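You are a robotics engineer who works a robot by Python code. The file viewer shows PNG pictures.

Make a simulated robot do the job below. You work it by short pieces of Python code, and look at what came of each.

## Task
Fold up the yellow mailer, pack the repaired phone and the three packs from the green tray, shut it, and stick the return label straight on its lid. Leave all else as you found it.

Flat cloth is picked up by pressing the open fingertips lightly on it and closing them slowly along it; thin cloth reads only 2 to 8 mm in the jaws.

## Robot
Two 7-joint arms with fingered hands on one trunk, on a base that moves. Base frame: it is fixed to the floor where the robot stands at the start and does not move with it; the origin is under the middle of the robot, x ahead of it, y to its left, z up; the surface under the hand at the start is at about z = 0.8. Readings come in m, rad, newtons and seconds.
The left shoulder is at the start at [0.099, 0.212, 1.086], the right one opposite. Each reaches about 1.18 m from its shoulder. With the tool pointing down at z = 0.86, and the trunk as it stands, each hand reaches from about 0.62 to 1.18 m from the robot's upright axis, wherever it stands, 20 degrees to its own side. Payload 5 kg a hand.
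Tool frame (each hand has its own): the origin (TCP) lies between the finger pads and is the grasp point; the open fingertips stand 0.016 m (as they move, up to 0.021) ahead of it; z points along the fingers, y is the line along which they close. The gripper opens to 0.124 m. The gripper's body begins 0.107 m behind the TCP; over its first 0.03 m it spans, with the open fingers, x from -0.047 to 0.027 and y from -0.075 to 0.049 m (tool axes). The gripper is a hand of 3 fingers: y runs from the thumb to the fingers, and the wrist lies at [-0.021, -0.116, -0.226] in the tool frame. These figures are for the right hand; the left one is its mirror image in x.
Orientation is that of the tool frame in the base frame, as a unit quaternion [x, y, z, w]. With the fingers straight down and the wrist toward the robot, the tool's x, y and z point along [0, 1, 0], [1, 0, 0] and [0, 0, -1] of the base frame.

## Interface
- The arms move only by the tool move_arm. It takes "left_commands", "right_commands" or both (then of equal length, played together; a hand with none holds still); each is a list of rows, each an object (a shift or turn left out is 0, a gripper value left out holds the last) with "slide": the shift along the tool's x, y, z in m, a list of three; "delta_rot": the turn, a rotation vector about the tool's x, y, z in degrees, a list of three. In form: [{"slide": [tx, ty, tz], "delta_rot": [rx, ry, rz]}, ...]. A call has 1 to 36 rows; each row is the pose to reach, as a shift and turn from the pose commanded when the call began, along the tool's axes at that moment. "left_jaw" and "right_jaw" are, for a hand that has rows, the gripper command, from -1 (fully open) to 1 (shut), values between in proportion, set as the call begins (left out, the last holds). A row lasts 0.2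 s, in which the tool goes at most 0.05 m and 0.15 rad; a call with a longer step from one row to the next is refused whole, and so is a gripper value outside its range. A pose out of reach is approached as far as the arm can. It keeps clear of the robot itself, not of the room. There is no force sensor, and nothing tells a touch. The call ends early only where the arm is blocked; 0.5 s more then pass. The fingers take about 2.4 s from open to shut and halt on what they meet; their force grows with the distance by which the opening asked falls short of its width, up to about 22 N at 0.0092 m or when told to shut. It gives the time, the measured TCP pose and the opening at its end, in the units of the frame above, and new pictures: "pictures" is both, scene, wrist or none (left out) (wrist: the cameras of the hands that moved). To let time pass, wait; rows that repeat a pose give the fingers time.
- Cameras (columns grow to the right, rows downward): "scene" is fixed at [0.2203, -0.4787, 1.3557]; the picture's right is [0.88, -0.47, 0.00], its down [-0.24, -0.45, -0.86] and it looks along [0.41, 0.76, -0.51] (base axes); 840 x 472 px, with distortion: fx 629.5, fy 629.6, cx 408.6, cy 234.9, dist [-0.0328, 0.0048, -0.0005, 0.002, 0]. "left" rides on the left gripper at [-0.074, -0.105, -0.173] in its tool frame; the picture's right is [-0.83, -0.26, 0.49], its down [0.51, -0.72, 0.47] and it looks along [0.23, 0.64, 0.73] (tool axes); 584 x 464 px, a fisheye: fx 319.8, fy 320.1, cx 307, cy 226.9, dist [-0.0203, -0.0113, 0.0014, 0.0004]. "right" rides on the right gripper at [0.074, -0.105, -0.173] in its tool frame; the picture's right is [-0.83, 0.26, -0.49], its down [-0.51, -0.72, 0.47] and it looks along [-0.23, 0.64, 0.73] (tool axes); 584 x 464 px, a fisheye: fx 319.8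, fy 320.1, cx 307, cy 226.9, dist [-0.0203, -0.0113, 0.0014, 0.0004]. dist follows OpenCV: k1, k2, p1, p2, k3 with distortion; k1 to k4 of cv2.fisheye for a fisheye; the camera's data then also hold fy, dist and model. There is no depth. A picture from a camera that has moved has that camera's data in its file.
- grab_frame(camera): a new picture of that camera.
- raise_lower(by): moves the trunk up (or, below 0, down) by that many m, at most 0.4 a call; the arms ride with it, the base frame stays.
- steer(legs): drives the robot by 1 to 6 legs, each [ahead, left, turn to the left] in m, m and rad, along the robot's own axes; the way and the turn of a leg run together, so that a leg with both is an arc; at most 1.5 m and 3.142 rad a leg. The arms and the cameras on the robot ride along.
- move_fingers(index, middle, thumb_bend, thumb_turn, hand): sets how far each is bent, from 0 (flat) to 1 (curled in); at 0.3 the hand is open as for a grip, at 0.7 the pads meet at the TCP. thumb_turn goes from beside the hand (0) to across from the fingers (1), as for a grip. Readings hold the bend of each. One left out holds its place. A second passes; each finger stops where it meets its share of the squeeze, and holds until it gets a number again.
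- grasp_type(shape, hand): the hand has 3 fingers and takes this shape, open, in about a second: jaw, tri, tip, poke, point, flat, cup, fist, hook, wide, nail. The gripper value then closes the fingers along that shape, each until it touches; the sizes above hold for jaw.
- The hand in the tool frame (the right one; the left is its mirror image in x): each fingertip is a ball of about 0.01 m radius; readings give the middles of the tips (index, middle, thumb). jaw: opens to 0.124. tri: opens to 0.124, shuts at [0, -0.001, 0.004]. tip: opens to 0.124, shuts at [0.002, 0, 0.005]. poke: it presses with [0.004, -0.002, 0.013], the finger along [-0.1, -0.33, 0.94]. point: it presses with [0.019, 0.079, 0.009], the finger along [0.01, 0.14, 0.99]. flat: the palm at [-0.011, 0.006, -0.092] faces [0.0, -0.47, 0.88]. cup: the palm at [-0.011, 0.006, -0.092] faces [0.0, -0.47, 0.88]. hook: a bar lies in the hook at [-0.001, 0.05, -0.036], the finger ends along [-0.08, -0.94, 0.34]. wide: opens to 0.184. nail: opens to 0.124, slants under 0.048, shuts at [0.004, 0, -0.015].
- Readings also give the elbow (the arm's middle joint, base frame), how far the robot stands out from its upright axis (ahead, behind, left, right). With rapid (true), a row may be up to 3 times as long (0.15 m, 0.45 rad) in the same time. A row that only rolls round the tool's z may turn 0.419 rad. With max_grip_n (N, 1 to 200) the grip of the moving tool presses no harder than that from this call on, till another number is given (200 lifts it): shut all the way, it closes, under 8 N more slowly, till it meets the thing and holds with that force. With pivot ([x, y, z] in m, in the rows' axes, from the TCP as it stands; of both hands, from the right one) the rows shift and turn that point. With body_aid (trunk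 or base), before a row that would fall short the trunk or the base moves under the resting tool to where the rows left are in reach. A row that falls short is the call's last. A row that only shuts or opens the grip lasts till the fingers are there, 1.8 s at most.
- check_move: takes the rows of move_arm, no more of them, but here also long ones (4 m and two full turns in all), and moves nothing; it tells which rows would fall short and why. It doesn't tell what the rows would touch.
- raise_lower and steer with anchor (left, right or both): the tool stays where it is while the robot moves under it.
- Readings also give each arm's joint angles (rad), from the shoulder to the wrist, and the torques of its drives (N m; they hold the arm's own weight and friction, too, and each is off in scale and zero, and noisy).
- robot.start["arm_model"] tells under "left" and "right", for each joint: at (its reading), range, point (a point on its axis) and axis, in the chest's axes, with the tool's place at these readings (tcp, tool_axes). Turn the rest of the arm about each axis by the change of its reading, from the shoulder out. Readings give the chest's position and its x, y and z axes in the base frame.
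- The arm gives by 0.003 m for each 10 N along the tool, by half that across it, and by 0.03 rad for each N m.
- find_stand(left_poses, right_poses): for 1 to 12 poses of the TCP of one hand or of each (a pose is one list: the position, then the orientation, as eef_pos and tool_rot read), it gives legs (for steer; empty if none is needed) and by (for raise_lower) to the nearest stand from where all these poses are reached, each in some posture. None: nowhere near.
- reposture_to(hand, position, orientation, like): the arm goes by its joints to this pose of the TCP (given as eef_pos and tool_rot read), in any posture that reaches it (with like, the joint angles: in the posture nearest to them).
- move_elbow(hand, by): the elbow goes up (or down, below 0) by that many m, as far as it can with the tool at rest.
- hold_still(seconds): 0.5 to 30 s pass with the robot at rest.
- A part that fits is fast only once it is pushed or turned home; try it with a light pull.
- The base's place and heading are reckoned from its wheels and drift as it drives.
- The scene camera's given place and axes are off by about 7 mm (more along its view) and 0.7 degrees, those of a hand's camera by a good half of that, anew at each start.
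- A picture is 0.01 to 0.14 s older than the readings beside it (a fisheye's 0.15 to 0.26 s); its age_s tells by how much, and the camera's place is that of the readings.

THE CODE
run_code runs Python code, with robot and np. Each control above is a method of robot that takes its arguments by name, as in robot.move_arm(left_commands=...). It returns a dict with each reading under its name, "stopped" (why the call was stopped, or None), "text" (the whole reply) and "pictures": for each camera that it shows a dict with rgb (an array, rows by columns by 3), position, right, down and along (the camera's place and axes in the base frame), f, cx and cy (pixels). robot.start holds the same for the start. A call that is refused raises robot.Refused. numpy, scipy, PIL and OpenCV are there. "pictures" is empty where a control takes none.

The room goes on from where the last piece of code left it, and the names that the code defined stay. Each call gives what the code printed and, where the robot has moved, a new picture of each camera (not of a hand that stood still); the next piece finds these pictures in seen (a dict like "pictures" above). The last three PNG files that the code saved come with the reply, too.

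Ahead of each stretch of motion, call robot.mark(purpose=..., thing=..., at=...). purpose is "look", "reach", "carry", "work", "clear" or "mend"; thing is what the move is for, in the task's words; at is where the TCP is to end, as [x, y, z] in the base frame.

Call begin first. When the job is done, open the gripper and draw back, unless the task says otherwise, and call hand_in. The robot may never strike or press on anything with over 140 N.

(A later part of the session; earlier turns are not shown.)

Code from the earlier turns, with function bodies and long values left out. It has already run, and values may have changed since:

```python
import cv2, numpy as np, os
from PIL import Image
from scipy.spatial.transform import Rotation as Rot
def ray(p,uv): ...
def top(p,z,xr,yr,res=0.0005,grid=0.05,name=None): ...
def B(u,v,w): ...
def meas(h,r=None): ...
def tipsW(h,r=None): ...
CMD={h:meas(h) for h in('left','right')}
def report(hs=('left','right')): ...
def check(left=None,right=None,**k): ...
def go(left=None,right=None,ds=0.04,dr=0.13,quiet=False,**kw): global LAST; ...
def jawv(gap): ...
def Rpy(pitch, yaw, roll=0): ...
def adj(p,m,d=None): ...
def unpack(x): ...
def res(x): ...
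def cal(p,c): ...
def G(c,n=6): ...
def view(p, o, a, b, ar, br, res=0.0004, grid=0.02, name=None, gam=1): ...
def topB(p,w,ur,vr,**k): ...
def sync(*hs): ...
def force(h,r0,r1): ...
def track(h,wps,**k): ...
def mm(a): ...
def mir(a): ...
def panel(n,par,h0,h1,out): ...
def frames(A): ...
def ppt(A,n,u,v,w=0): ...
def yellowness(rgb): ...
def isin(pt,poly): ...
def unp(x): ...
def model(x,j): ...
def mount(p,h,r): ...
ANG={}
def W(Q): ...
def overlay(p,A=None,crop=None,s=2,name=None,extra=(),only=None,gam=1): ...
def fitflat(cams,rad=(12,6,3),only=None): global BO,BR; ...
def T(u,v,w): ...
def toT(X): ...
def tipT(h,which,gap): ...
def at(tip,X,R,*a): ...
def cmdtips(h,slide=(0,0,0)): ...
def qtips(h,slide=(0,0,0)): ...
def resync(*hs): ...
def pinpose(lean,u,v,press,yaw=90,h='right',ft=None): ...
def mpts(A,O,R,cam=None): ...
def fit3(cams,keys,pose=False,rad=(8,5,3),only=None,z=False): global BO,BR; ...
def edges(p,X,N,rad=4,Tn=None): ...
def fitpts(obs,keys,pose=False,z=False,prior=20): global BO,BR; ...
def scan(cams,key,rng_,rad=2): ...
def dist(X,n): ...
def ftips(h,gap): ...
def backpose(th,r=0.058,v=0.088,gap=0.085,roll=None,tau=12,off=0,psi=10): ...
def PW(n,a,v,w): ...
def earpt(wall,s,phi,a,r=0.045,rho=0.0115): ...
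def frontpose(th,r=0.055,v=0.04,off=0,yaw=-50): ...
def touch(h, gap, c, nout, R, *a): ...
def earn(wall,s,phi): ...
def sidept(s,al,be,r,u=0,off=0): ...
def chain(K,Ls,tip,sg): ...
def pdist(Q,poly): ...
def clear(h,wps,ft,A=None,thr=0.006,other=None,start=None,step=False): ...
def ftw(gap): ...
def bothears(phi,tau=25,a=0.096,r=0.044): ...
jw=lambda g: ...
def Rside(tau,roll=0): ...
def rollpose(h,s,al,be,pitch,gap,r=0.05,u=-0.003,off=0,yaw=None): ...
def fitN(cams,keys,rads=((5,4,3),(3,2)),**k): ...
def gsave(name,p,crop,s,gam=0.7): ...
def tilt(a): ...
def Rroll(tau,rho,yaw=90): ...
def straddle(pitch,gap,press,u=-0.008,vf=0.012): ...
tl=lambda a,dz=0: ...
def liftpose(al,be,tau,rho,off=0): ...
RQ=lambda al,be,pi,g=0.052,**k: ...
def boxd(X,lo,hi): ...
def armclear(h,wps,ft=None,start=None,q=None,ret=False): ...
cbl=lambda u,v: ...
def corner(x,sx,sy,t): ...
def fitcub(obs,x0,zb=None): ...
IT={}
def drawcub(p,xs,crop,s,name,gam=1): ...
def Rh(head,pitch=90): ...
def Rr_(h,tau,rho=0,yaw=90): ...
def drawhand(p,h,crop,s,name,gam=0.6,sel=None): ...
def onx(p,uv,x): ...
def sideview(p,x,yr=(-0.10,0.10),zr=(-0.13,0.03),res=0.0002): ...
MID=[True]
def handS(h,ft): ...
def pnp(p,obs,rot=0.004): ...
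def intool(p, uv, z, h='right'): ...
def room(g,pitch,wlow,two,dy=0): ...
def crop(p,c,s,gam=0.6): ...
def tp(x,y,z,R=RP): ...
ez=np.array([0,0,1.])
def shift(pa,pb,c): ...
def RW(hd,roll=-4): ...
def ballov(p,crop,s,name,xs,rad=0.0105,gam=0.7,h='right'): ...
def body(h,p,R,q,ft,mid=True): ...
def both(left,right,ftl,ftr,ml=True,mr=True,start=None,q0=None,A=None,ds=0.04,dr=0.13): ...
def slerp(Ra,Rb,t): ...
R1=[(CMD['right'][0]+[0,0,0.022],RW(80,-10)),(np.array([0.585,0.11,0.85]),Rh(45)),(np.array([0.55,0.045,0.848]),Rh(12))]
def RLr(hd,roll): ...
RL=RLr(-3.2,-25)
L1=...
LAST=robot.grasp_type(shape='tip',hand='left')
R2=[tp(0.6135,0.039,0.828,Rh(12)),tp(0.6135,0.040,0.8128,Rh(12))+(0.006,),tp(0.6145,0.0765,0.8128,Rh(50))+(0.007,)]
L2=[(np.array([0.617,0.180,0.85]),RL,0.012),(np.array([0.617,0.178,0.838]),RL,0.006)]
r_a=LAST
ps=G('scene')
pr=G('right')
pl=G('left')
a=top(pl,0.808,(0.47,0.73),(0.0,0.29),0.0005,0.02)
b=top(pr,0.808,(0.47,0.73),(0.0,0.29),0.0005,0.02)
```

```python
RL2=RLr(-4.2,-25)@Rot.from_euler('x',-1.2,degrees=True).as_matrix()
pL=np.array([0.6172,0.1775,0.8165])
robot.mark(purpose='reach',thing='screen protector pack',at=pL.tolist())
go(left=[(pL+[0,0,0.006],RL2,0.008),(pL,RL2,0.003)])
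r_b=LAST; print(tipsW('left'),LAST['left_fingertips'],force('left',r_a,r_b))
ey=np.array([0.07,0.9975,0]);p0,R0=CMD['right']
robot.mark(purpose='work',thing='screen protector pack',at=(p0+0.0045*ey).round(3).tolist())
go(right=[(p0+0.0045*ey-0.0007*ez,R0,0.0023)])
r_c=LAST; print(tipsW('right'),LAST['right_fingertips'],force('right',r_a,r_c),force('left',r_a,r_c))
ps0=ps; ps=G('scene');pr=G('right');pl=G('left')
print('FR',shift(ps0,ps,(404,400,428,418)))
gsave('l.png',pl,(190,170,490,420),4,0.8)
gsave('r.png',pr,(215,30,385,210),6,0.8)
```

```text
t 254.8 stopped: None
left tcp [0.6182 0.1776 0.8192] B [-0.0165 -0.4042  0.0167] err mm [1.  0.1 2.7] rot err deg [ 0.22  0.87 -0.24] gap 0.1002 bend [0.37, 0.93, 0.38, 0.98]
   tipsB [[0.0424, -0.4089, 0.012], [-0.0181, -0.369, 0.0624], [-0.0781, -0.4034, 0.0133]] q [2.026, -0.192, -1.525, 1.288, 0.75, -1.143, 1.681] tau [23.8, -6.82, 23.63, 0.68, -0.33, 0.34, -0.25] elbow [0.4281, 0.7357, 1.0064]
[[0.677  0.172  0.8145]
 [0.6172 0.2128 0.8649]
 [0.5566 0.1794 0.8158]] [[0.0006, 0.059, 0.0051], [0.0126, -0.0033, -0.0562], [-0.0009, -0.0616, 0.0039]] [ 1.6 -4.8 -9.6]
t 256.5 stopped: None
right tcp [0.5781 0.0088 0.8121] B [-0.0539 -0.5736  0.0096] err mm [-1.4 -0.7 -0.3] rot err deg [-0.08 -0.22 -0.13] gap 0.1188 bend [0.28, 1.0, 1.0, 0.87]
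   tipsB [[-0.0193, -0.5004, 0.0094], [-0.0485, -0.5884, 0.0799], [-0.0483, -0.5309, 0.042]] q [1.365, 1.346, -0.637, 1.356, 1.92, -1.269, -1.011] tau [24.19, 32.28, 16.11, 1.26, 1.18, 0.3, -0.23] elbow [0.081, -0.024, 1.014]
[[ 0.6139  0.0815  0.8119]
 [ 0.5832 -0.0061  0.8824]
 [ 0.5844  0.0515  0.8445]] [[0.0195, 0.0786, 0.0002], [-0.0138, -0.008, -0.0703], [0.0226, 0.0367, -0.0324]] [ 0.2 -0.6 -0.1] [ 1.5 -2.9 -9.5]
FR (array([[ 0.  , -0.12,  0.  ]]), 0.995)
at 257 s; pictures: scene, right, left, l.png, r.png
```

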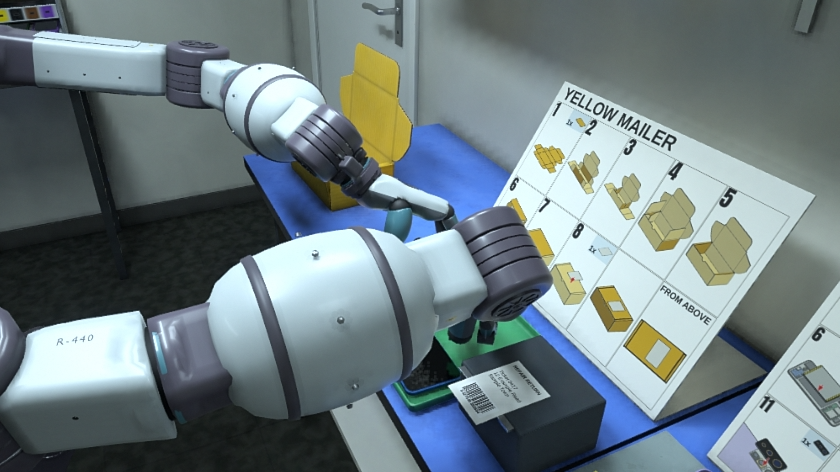

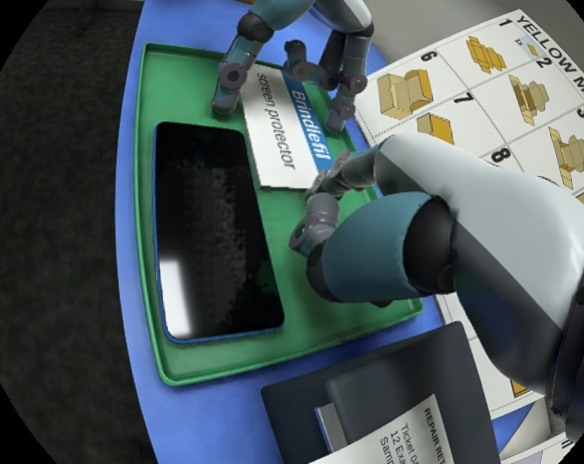

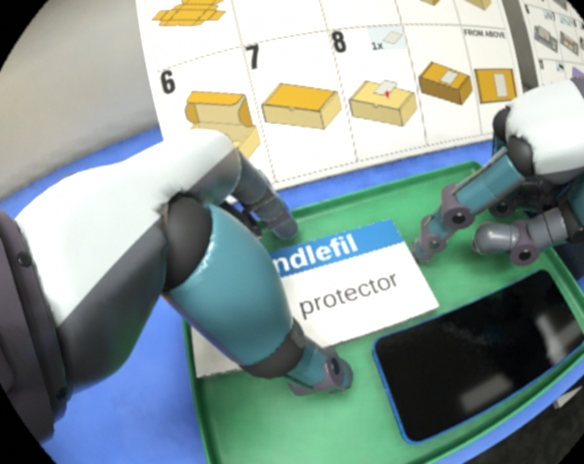

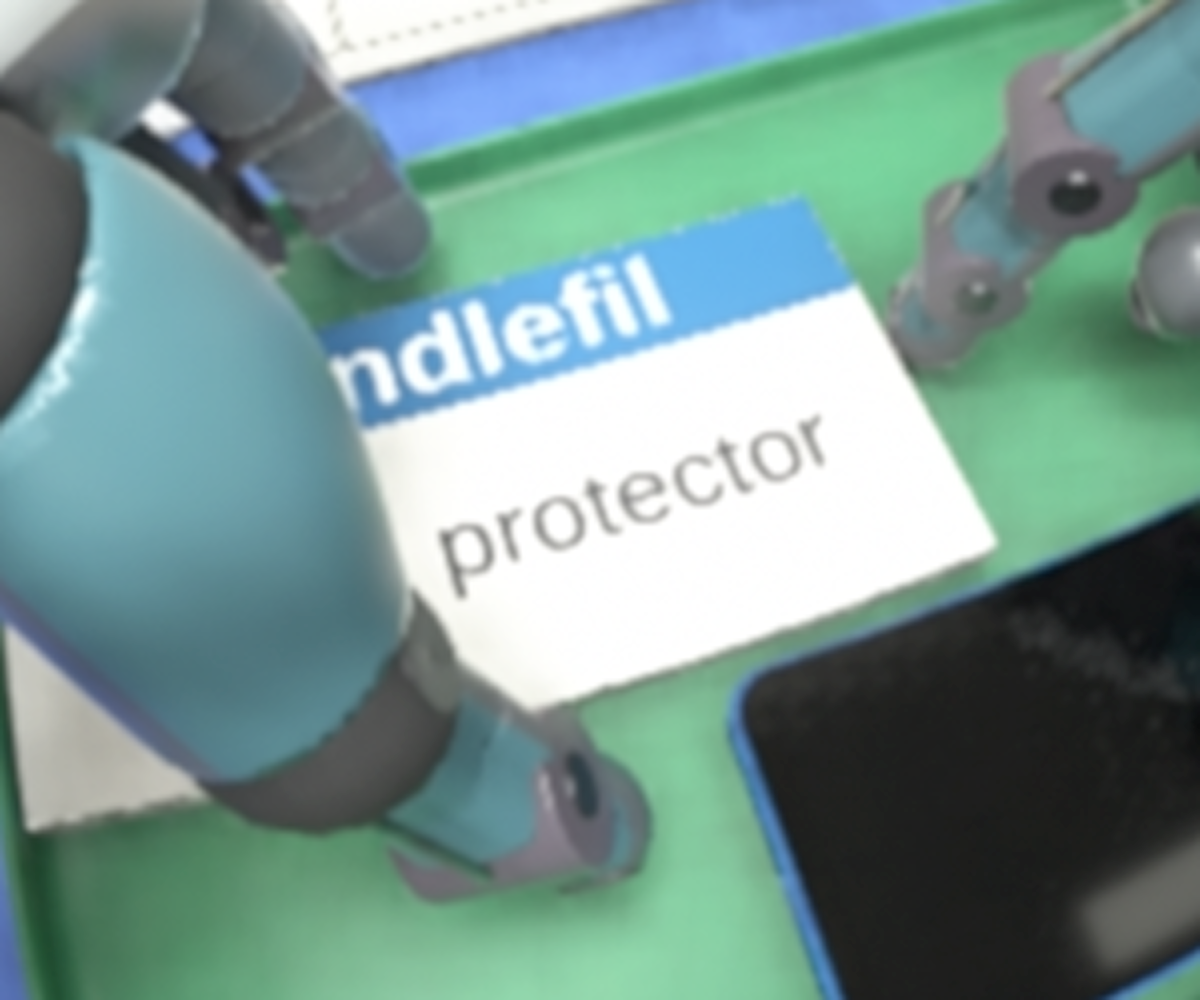

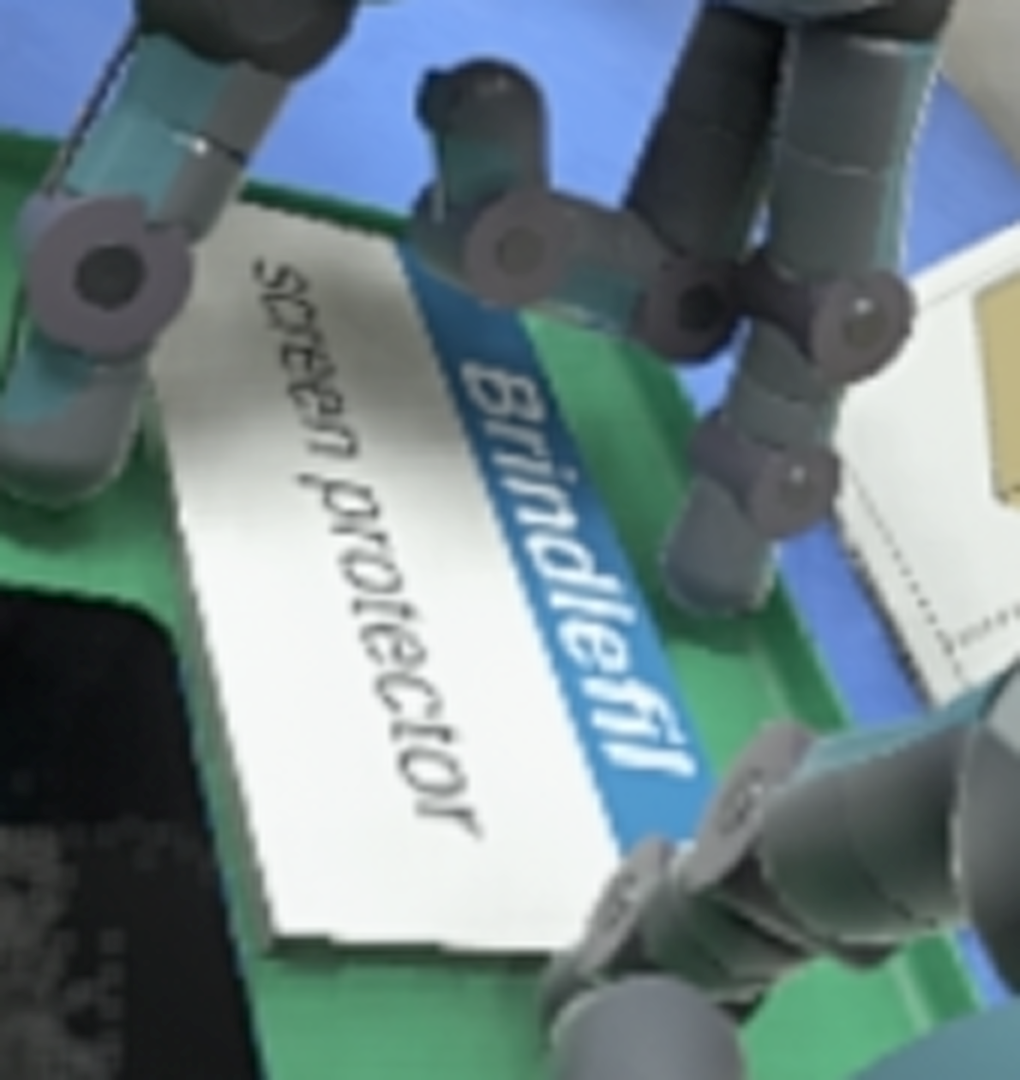

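```python
p0,R0=CMD['right']; pr0=pr
go(right=[(p0+0.0035*ey,R0,0.002)])
r_d=LAST; print(tipsW('right'),LAST['right_fingertips'],force('right',r_a,r_d),force('left',r_a,r_d))
ps=G('scene');pr=G('right');pl1=G('left')
print('FR',shift(ps0,ps,(404,400,428,418)),'pack',shift(pl,pl1,(310,260,400,320)),'tray',shift(pl,pl1,(440,150,490,178)))
```

```text
t 257.4 stopped: None
right tcp [0.5809 0.0121 0.8123] B [-0.0511 -0.5703  0.0098] err mm [ 1.2 -0.9 -0.1] rot err deg [ 0.07 -0.15 -0.24] gap 0.1188 bend [0.29, 1.0, 1.0, 0.87]
   tipsB [[-0.0167, -0.5002, 0.0095], [-0.0457, -0.5853, 0.0801], [-0.0454, -0.5276, 0.0423]] q [1.365, 1.346, -0.637, 1.363, 1.918, -1.265, -1.004] tau [23.34, 31.14, 15.02, 1.25, 1.31, 0.18, -0.14] elbow [0.081, -0.024, 1.014]
[[ 0.6164  0.0816  0.812 ]
 [ 0.5861 -0.003   0.8826]
 [ 0.5873  0.0547  0.8448]] [[0.0178, 0.076, 0.0005], [-0.0138, -0.008, -0.0703], [0.0226, 0.0367, -0.0324]] [ 0.1  0.4 -1.7] [-0.6 -1.3 -7.7]
FR (array([[-0.02, -0.12,  0.  ]]), 0.997) pack (array([[0.39, 1.36, 0.  ]]), 0.941) tray (array([[1.39, 2.84, 0.  ]]), 0.889)
at 257 s; pictures: scene, right
```

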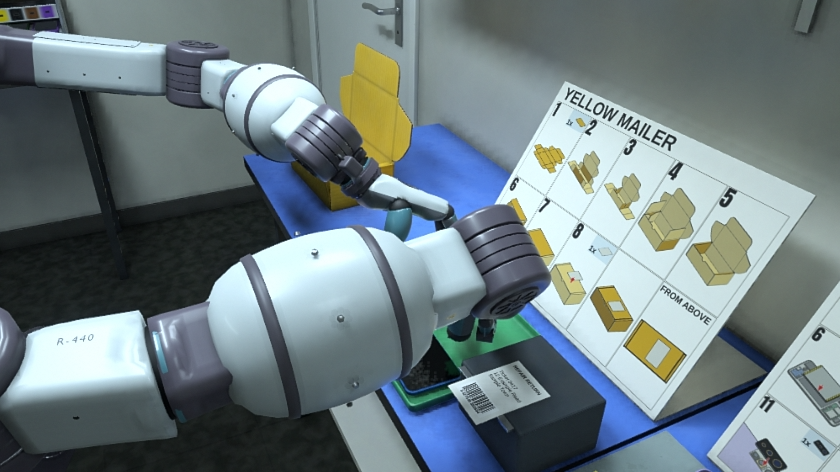

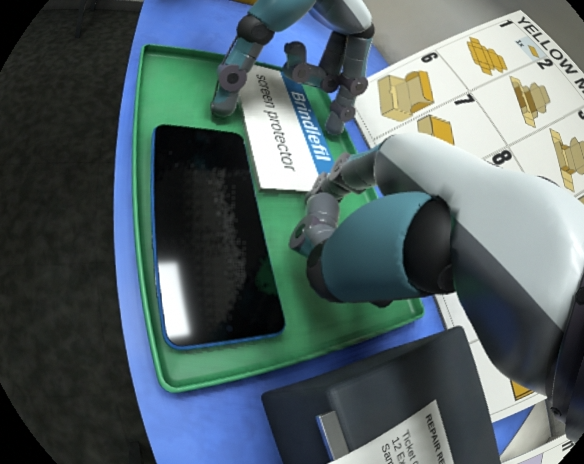

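```python
p0,R0=CMD['right']
robot.mark(purpose='work',thing='screen protector pack',at=(p0+0.003*ey+0.0155*ez).round(3).tolist())
go(right=[(p0+0.0017*ey,R0,0.002),(p0+0.003*ey+0.0155*ez,R0,0.004)])
r_e=LAST; print(tipsW('right'),LAST['right_fingertips'],force('right',r_a,r_e),force('left',r_a,r_e))
ps=G('scene');pr=G('right');pl1=G('left')
print('FR',shift(ps0,ps,(404,400,428,418)))
gsave('l.png',pl1,(190,170,490,420),4,0.8)
gsave('r.png',pr,(205,40,375,220),6,0.8)
```

```text
t 259.0 stopped: None
right tcp [0.5818 0.0158 0.8257] B [-0.0503 -0.5666  0.0232] err mm [ 1.9 -0.2 -2.2] rot err deg [-0.23 -0.28 -0.6 ] gap 0.1188 bend [0.29, 1.0, 1.0, 0.87]
   tipsB [[-0.0153, -0.4949, 0.0231], [-0.0452, -0.5813, 0.0936], [-0.0444, -0.5238, 0.0555]] q [1.381, 1.349, -0.628, 1.377, 1.906, -1.281, -0.974] tau [25.32, 29.21, 16.07, 3.27, 2.12, -0.24, -0.08] elbow [0.0847, -0.0279, 1.0138]
[[0.6179 0.0869 0.8256]
 [0.5867 0.001  0.8961]
 [0.5884 0.0585 0.858 ]] [[0.0189, 0.0775, 0.0], [-0.0138, -0.008, -0.0703], [0.0226, 0.0367, -0.0324]] [-0.7  4.   0.7] [ 0.3 -0.9 -7.2]
FR (array([[0.05, 0.13, 0.  ]]), 0.997)
at 259 s; pictures: scene, right, l.png, r.png
```

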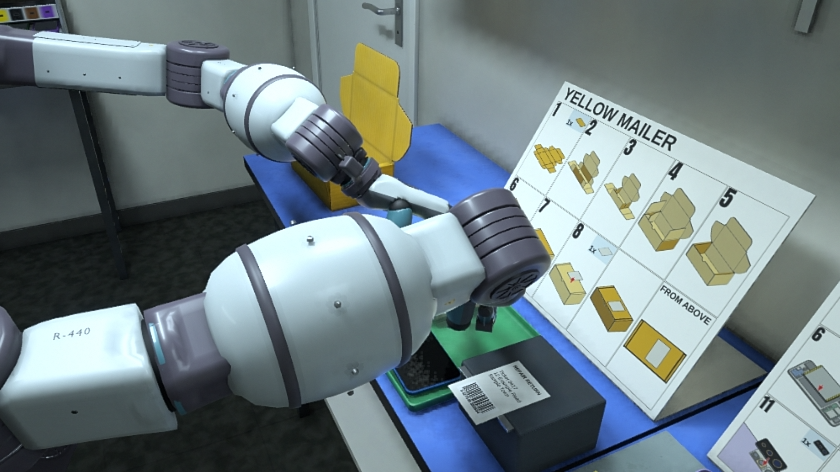

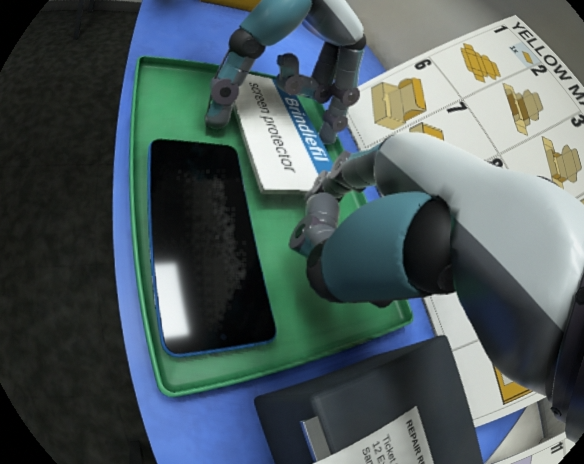

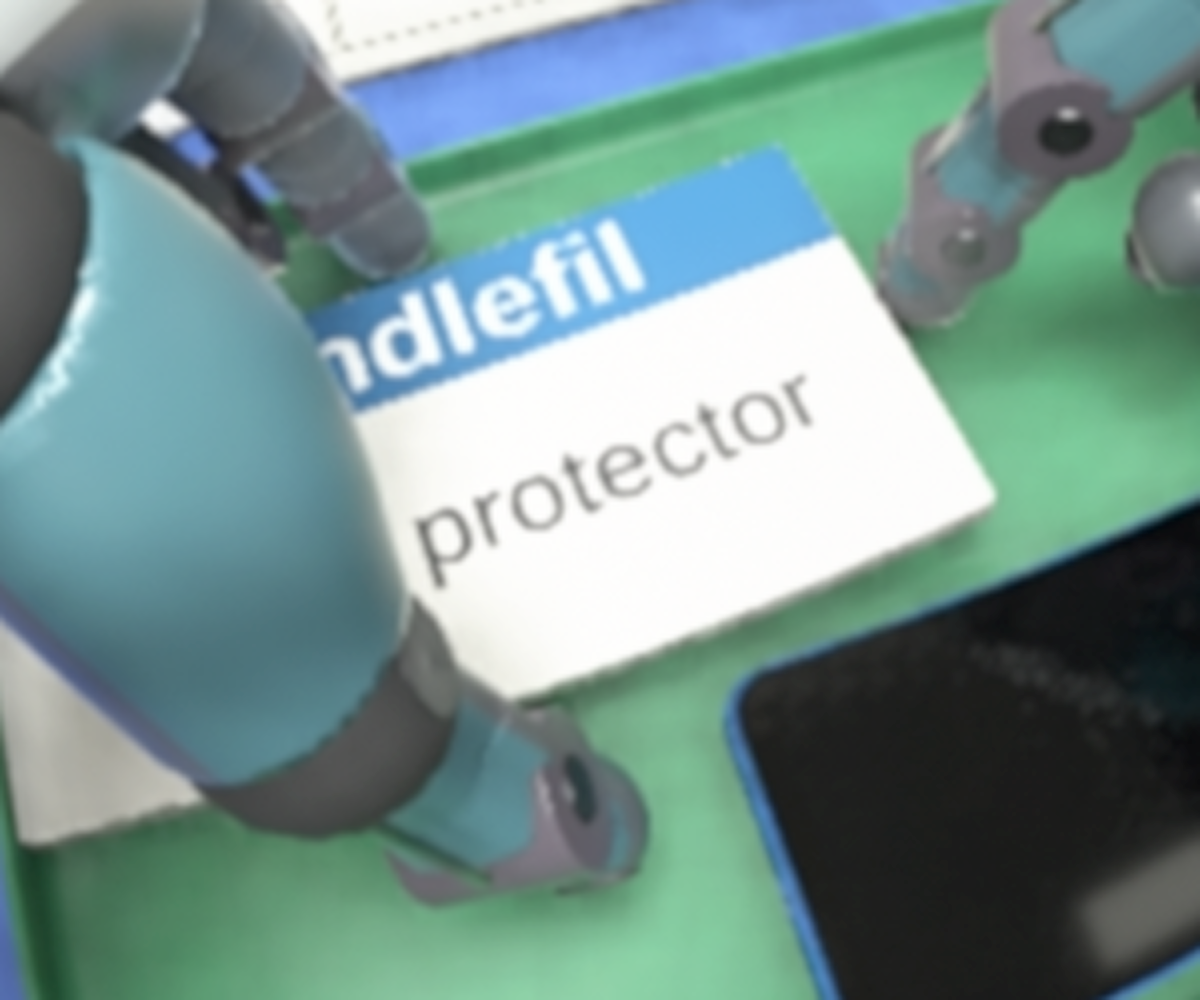

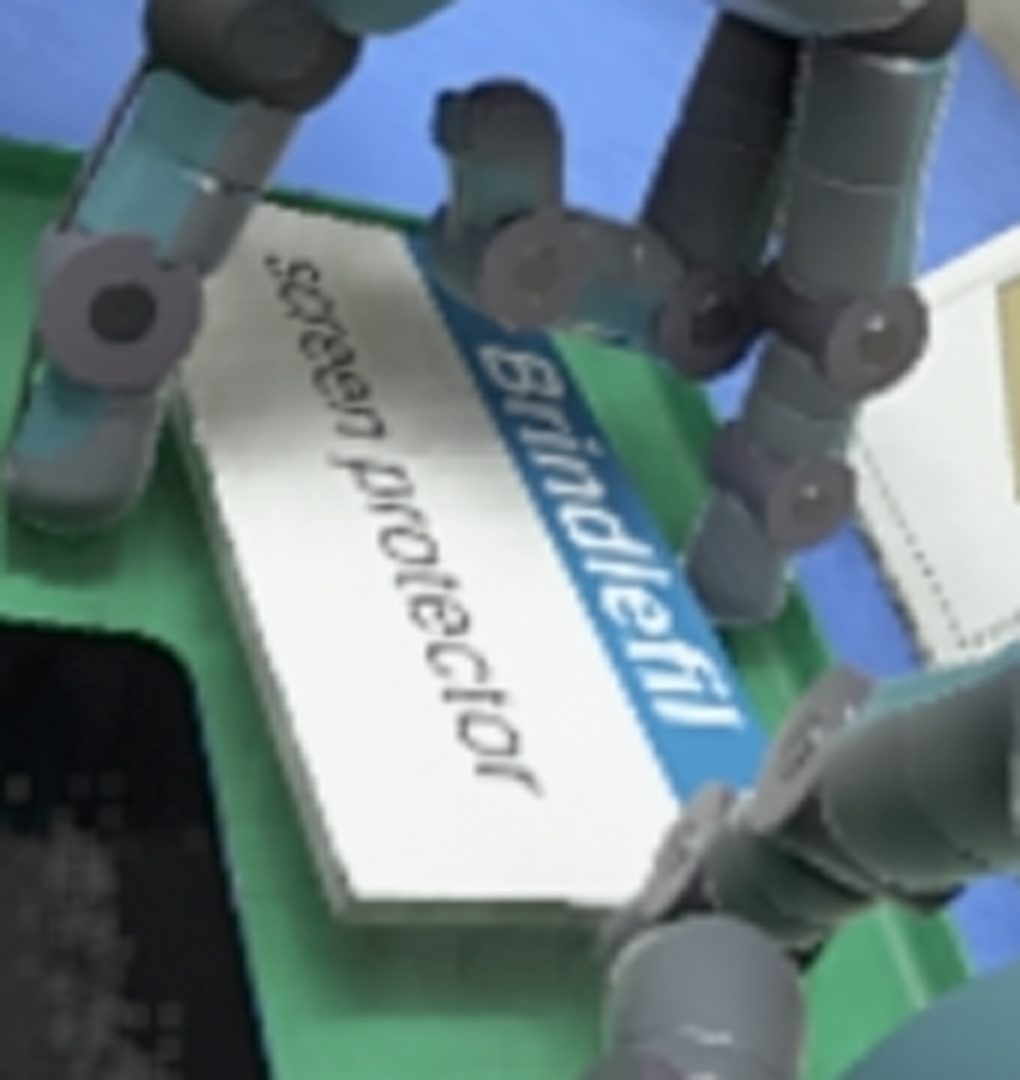

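```python
robot.mark(purpose='reach',thing='screen protector pack',at=pL.tolist())
go(left=[(pL+[0,0,0.0008],RL2),(pL+[0,0,0.0008],RL2)],left_jaw=1,max_grip_n=14)
r_f=LAST; print(tipsW('left'),LAST['left_fingertips'],force('left',r_a,r_f))
pr=G('right');pl1=G('left')
gsave('l.png',pl1,(190,170,490,420),4,0.8)
gsave('r.png',pr,(205,40,375,220),6,0.8)
```

```text
t 260.5 stopped: None
left tcp [0.6155 0.1755 0.8196] B [-0.0191 -0.4064  0.0171] err mm [-1.7 -2.   2.3] rot err deg [ 0.04  0.7  -0.29] gap 0.0831 bend [0.41, 0.93, 0.45, 0.98]
   tipsB [[0.0353, -0.4108, 0.0124], [-0.0208, -0.371, 0.0627], [-0.0712, -0.4066, 0.0142]] q [2.026, -0.192, -1.525, 1.293, 0.749, -1.147, 1.686] tau [24.94, -4.36, 24.36, 1.04, -0.63, -0.27, -0.27] elbow [0.4306, 0.734, 1.0065]
[[0.6698 0.1702 0.8149]
 [0.6143 0.2108 0.8652]
 [0.5634 0.1761 0.8167]] [[0.0008, 0.0545, 0.0052], [0.0126, -0.0033, -0.0562], [-0.0017, -0.052, 0.0036]] [ 0.8 -0.4 -7. ]
at 261 s; pictures: scene, left, l.png, r.png
```

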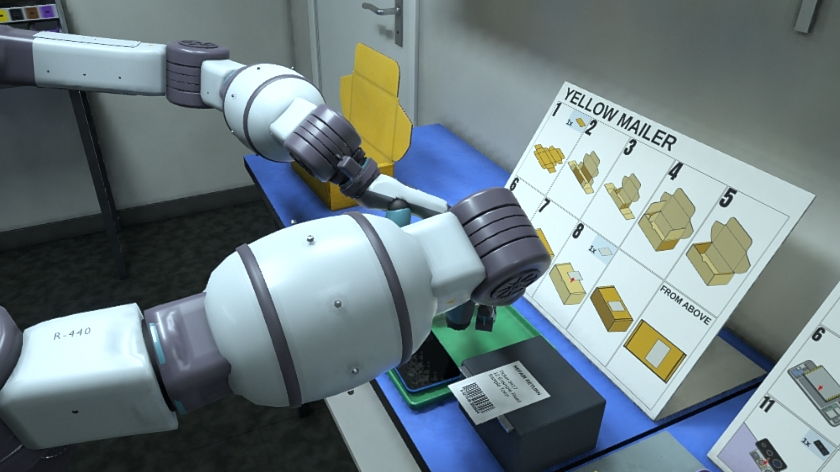

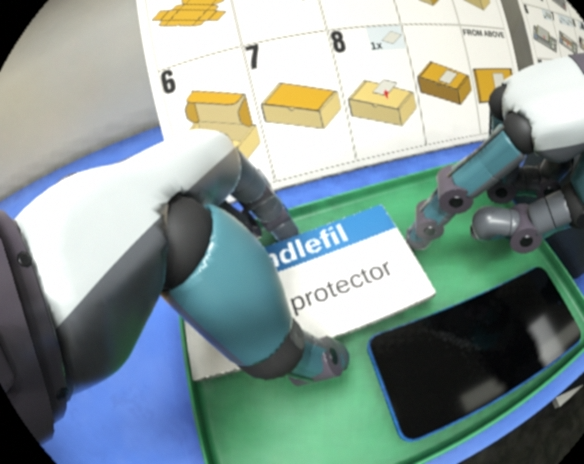

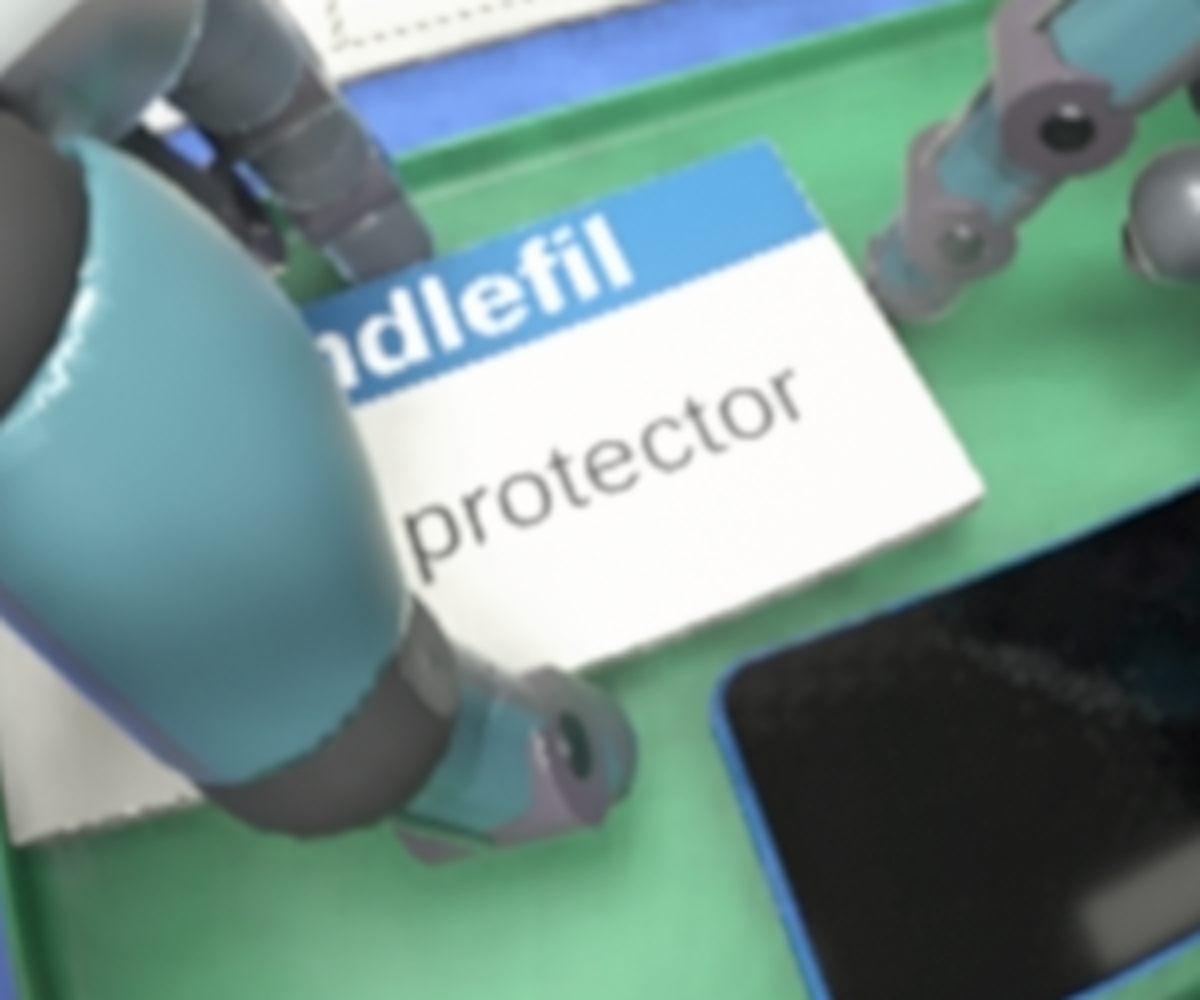

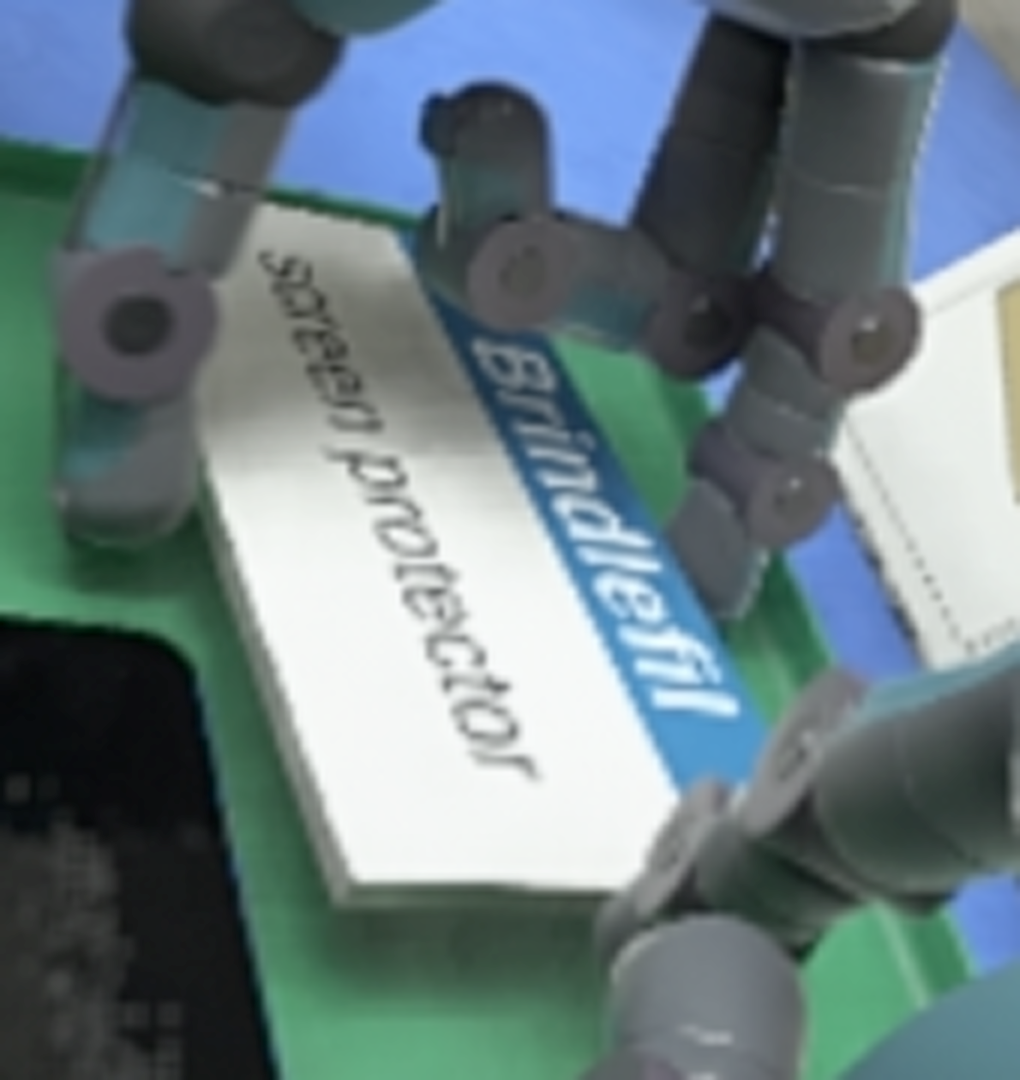

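```python
print(ANG)
print({k:np.round(v[1],4).tolist() for k,v in frames(ANG).items()})
for g in (0.085,0.075):
  for w in (0.03,0.035,0.04,0.045,0.05):
    print(g,w,[(p,)+tuple(round(x*1000,1) for x in room(g-0.002,p,w,True)[:2]) for p in (95,90,85,80,75)])
print(room(0.083,90,0.04,True),room(0.083,85,0.04,True))
```

```text
{'back': 83.5, 'lid': -1, 'tuck': 0, 'earBL': 89, 'front': 83.5, 'earFL': 89, 'outL': 90, 'stripL': 90, 'inL': 90, 'earFR': 89, 'earBR': 89, 'outR': 90, 'stripR': 90, 'inR': 90}
{'base': [0.0, 0.0, 0.0], 'front': [-0.0534, 0.0, -0.0621], 'back': [0.0534, 0.0, -0.0621], 'lid': [0.0512, 0.0, -0.0618], 'tuck': [0.0512, 0.0, -0.0618], 'earFL': [-0.1588, 0.1021, -0.0741], 'earBL': [0.1588, 0.1021, -0.0741], 'wingL': [0.0512, 0.0, -0.0618], 'outL': [0.0, 0.1074, -0.1096], 'stripL': [0.0, 0.286, 0.0668], 'inL': [0.0, 0.1031, 0.2519], 'earFR': [-0.1588, -0.1021, -0.0741], 'earBR': [0.1588, -0.1021, -0.0741], 'wingR': [0.0512, 0.0, -0.0618], 'outR': [0.0, -0.1074, -0.1096], 'stripR': [0.0, -0.286, 0.0668], 'inR': [0.0, -0.1031, 0.2519]}
0.085 0.03 [(95, np.float64(-5.0), np.float64(-3.7)), (90, np.float64(-5.3), np.float64(-0.8)), (85, np.float64(-4.8), np.float64(1.1)), (80, np.float64(-3.8), np.float64(3.3)), (75, np.float64(-2.8), np.float64(6.0))]
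0.085 0.035 [(95, np.float64(-3.9), np.float64(-3.7)), (90, np.float64(-4.1), np.float64(-0.8)), (85, np.float64(-3.7), np.float64(1.1)), (80, np.float64(-2.4), np.float64(3.2)), (75, np.float64(-1.4), np.float64(5.8))]
0.085 0.04 [(95, np.float64(-2.2), np.float64(-4.0)), (90, np.float64(-3.0), np.float64(-0.8)), (85, np.float64(-2.5), np.float64(1.1)), (80, np.float64(-1.2), np.float64(3.2)), (75, np.float64(0.4), np.float64(5.5))]
0.085 0.045 [(95, np.float64(-0.7), np.float64(-4.1)), (90, np.float64(-1.8), np.float64(-0.8)), (85, np.float64(-1.5), np.float64(1.2)), (80, np.float64(0.1), np.float64(3.1)), (75, np.float64(2.5), np.float64(5.0))]
0.085 0.05 [(95, np.float64(0.6), np.float64(-4.3)), (90, np.float64(0.6), np.float64(-1.5)), (85, np.float64(0.9), np.float64(0.6)), (80, np.float64(2.1), np.float64(2.7)), (75, np.float64(4.1), np.float64(4.8))]
0.075 0.03 [(95, np.float64(-0.1), np.float64(-4.2)), (90, np.float64(0.6), np.float64(-0.9)), (85, np.float64(1.9), np.float64(1.4)), (80, np.float64(2.0), np.float64(3.9)), (75, np.float64(1.9), np.float64(6.8))]
0.075 0.035 [(95, np.float64(1.0), np.float64(-4.2)), (90, np.float64(1.7), np.float64(-0.9)), (85, np.float64(3.0), np.float64(1.4)), (80, np.float64(3.3), np.float64(3.8)), (75, np.float64(4.0), np.float64(6.4))]
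0.075 0.04 [(95, np.float64(3.2), np.float64(-4.7)), (90, np.float64(2.9), np.float64(-0.9)), (85, np.float64(4.2), np.float64(1.4)), (80, np.float64(4.8), np.float64(3.6)), (75, np.float64(6.3), np.float64(5.8))]
0.075 0.045 [(95, np.float64(4.6), np.float64(-4.8)), (90, np.float64(4.0), np.float64(-0.9)), (85, np.float64(5.3), np.float64(1.5)), (80, np.float64(6.6), np.float64(3.3)), (75, np.float64(8.3), np.float64(5.4))]
0.075 0.05 [(95, np.float64(6.9), np.float64(-5.4)), (90, np.float64(7.0), np.float64(-1.8)), (85, np.float64(7.3), np.float64(1.0)), (80, np.float64(8.2), np.float64(3.1)), (75, np.float64(10.0), np.float64(5.1))]
(np.float64(-0.00297149093323674), np.float64(-0.0008255122809822752), 'index2', 'thumb2') (np.float64(-0.002516349403872453), np.float64(0.0011375442181804098), 'index2', 'thumb2')
at 261 s; pictures: none, as the robot has not moved
```

```python
MID[0]=False
drawhand(pr,'left',(195,0,385,180),6,'r.png',0.7)
MID[0]=True
gsave('r2.png',pr,(195,0,385,180),6,0.7)
pp,RR=meas('left')
def inplane(p,uv,x):
    o=p['position'];d=ray(p,np.array(uv,float)); d=np.ravel(d)[:3] if not isinstance(d,tuple) else np.ravel(d[1])
    ot=(o-pp)@RR;dt=d@RR;t=(x-ot[0])/dt[0];return (ot+t*dt).round(4)
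for n,uv,x in [('PIP',(870,335),-0.014),('DIP',(795,490),-0.012),('iball',(705,565),0),('IP',(135,322),-0.014),('tball',(130,480),0),('mPIP',(705,315),0.006),('mDIP',(522,275),0.003)]:
    print(n,inplane(pr,(np.array(uv)+.5)/6-.5+[205,40],x))
```

```text
PIP [-0.014   0.0568 -0.0463]
DIP [-0.012   0.0559 -0.0168]
iball [0.     0.0531 0.0029]
IP [-0.014  -0.0615 -0.0235]
tball [ 0.     -0.0513  0.0035]
mPIP [ 0.006   0.039  -0.0389]
mDIP [ 0.003   0.0023 -0.0383]
at 261 s; pictures: r.png, r2.png
```

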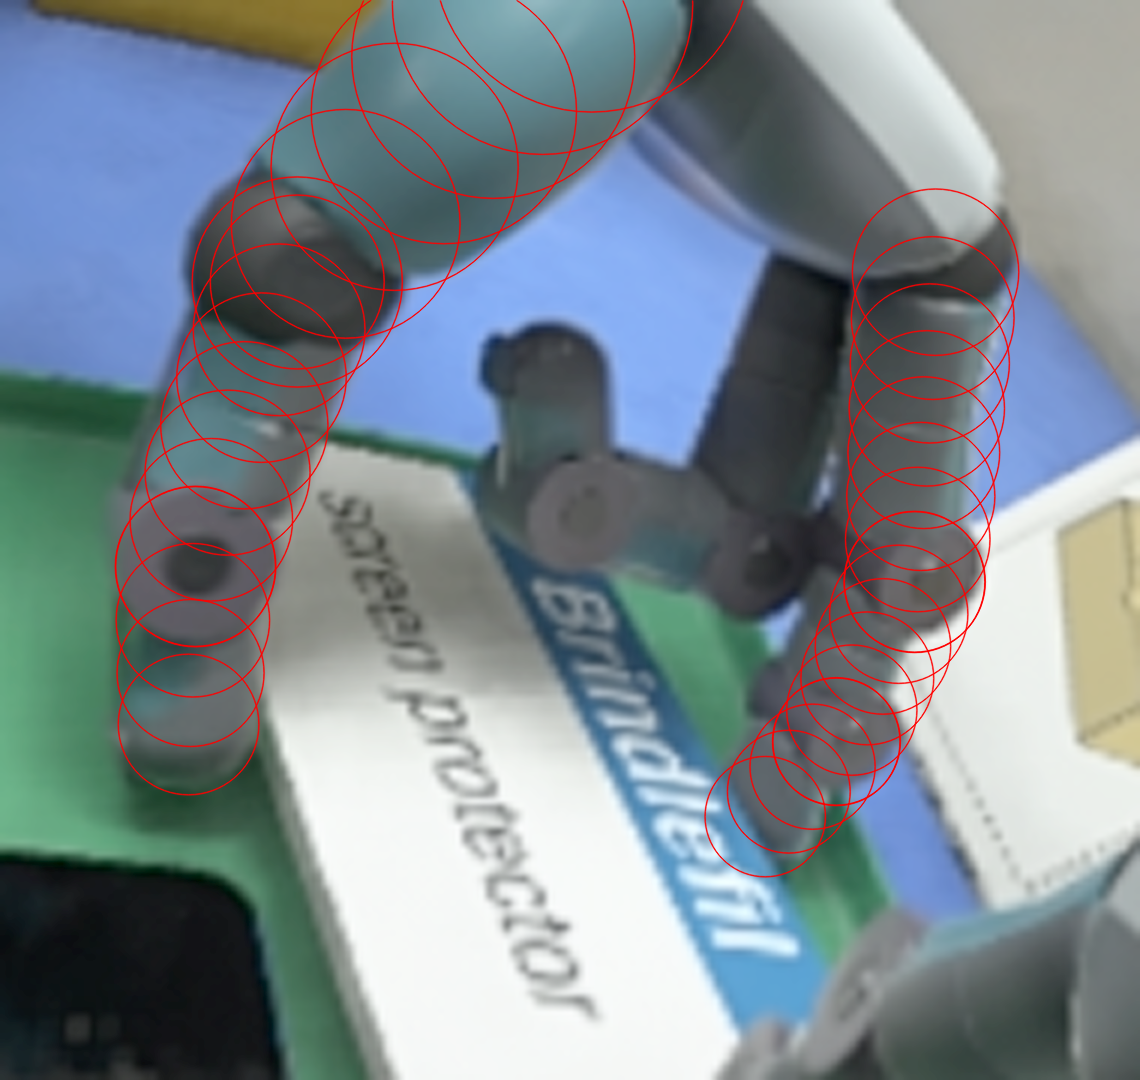

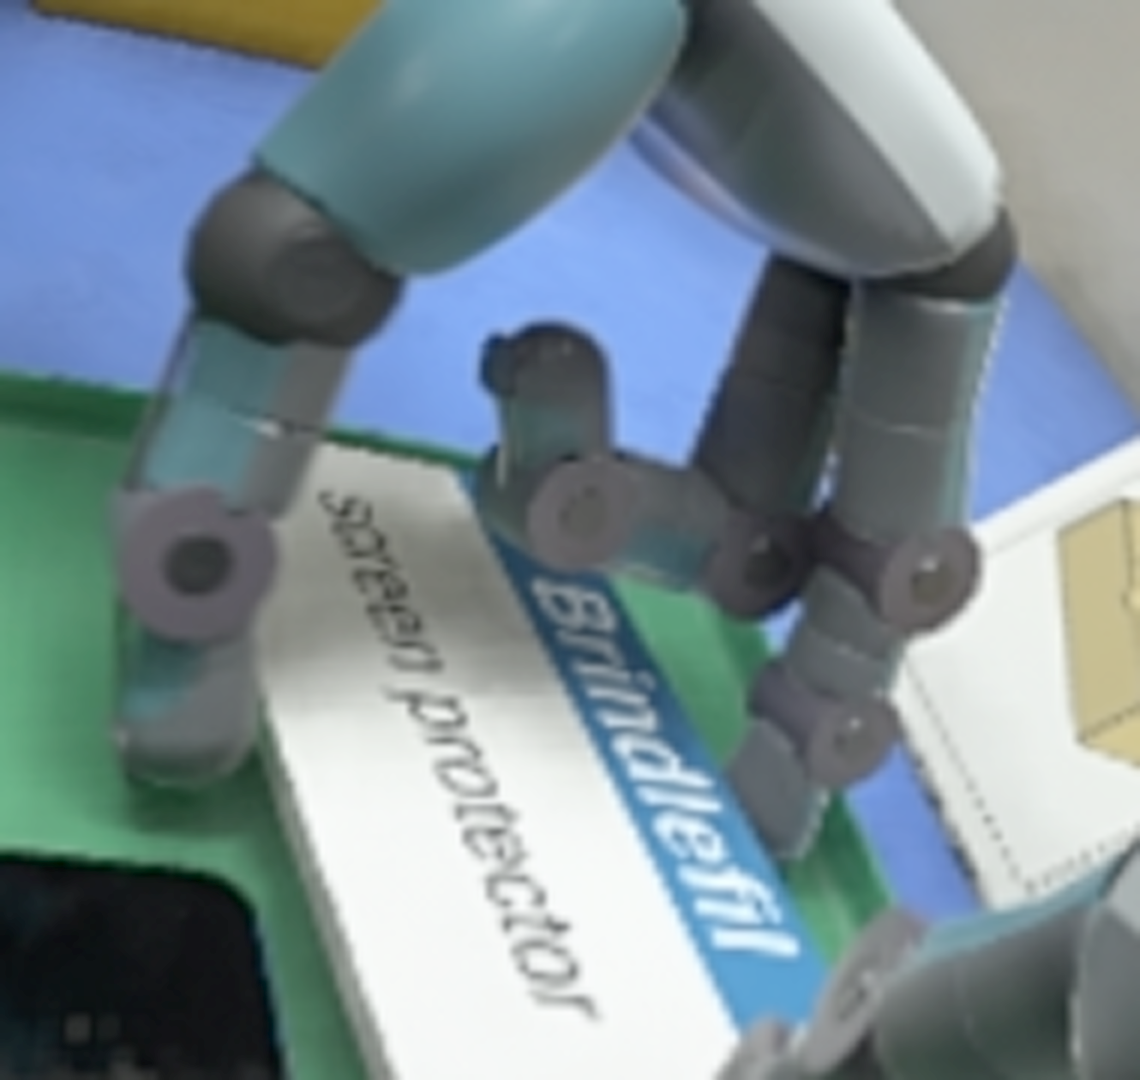

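```python
ftl=np.array(LAST['left_fingertips']); ftr=np.array(LAST['right_fingertips'])
def RLb(pitch,roll,yaw=0): return Rh(-0.9+yaw,pitch)@Rot.from_euler('y',roll,degrees=True).as_matrix()
pl0,Rl0=CMD['left'];pr0_,Rr0=CMD['right']
RB=RLb(93,-20.4)
mid=ftl[[0,2]].mean(0)
def lp(u,v,w,R=RB): return (B(u,v,w)-R@mid,R)
L1=[(pl0+[0,0,0.001],Rl0),(pl0+[0,-0.002,0.014],Rl0,0.007),(pl0+[0,0.02,0.06],Rl0,0.025),(np.array([0.622,0.33,0.905]),RB),lp(-0.012,-0.08,0.098),lp(-0.009,0,0.092)+(0.02,)]
R1=[(pr0_-0.012*ey,Rr0,0.012),tp(0.60,0.072,0.84,Rh(45)),tp(0.528,0.072,0.834,Rh(35))]
s1,q1=both(L1,R1,ftl,ftr,False,True)
check(left=L1,right=R1)
```

```text
{'left': 20, 'right': 5} {'l-tray': (-10, 'indextip', 0), 'l-table': (4, 'indextip', 0), 'l-front': (19, 'thumbtip', 18), 'l-back': (21, 'indextip', 19), 'l-lid': (11, 'index2', 19), 'l-earFR': (27, 'thumbtip', 13), 'l-earBR': (17, 'indextip', 13), 'l-wingR': (15, 'index2', 13), 'l-outR': (15, 'indextip', 13), 'l-stripR': (15, 'indextip', 13), 'l-inR': (17, 'indextip', 13), 'r-tray': (0, 'indextip', 0), 'r-printer': (18, 'thumb1', 0), 'r-table': (17, 'indextip', 0)} margins {'left': np.float64(0.21), 'right': np.float64(0.66)} {'left': [2.09, 0.59, -1.39, 1.94, 1.01, -1.27, 1.48], 'right': [1.15, 1.77, -0.76, 1.71, 2.2, -0.83, -0.85]}
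20 rows: every row is in reach
left fingertips at the last pose, as now bent (base frame): [[0.684, 0.58, 0.89], [0.63, 0.615, 0.946], [0.582, 0.581, 0.898]]
right fingertips at the last pose, as now bent (base frame): [[0.528, 0.073, 0.835], [0.477, -0.004, 0.904], [0.492, 0.052, 0.866]]
at 261 s; pictures: scene
```

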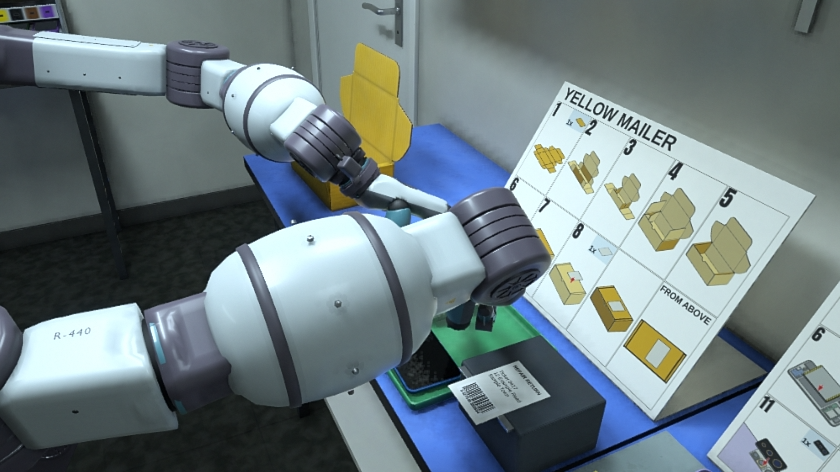

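```python
robot.mark(purpose='carry',thing='screen protector pack',at=lp(-0.001,0,0.055)[0].round(3).tolist())
go(left=L1[:3]+[(np.array([0.62,0.27,0.895]),slerp(Rl0,RB,0.7),0.03)],right=R1)
ps=G('scene');pr=G('right');pl=G('left')
print(LAST['left_fingertips'])
gsave('l.png',pl,(150,150,490,440),3.5,0.8)
```

```text
t 263.8 stopped: None
left tcp [0.62   0.2693 0.895 ] B [-0.0161 -0.3125  0.0925] err mm [ 0.  -0.7  0. ] rot err deg [-0.16 -0.21  0.15] gap 0.0783 bend [0.43, 1.0, 0.46, 0.99]
   tipsB [[0.0335, -0.3148, 0.0854], [-0.0154, -0.2735, 0.1543], [-0.0644, -0.3141, 0.0907]] q [2.171, -0.024, -1.506, 1.494, 0.918, -1.265, 1.696] tau [29.35, -2.79, 31.26, 0.18, -0.65, 0.38, 0.09] elbow [0.452, 0.8128, 1.0724]
right tcp [0.4752 0.0106 0.8341] B [-0.1568 -0.5734  0.0316] err mm [-0.2 -1.5 -0.2] rot err deg [-0.05 -0.1  -0.03] gap 0.0 bend [0.28, 1.0, 1.0, 0.87]
   tipsB [[-0.1045, -0.5124, 0.031], [-0.1553, -0.5892, 0.1019], [-0.1404, -0.5336, 0.064]] q [1.222, 1.761, -0.808, 1.707, 2.178, -0.85, -0.838] tau [14.65, 35.39, 16.82, -4.27, 0.98, 0.41, -0.12] elbow [-0.0372, -0.0356, 1.1522]
[[0.0006, 0.0498, 0.0059], [0.0131, -0.0015, -0.0719], [-0.0009, -0.0482, 0.0037]]
at 264 s; pictures: scene, right, left, l.png
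```

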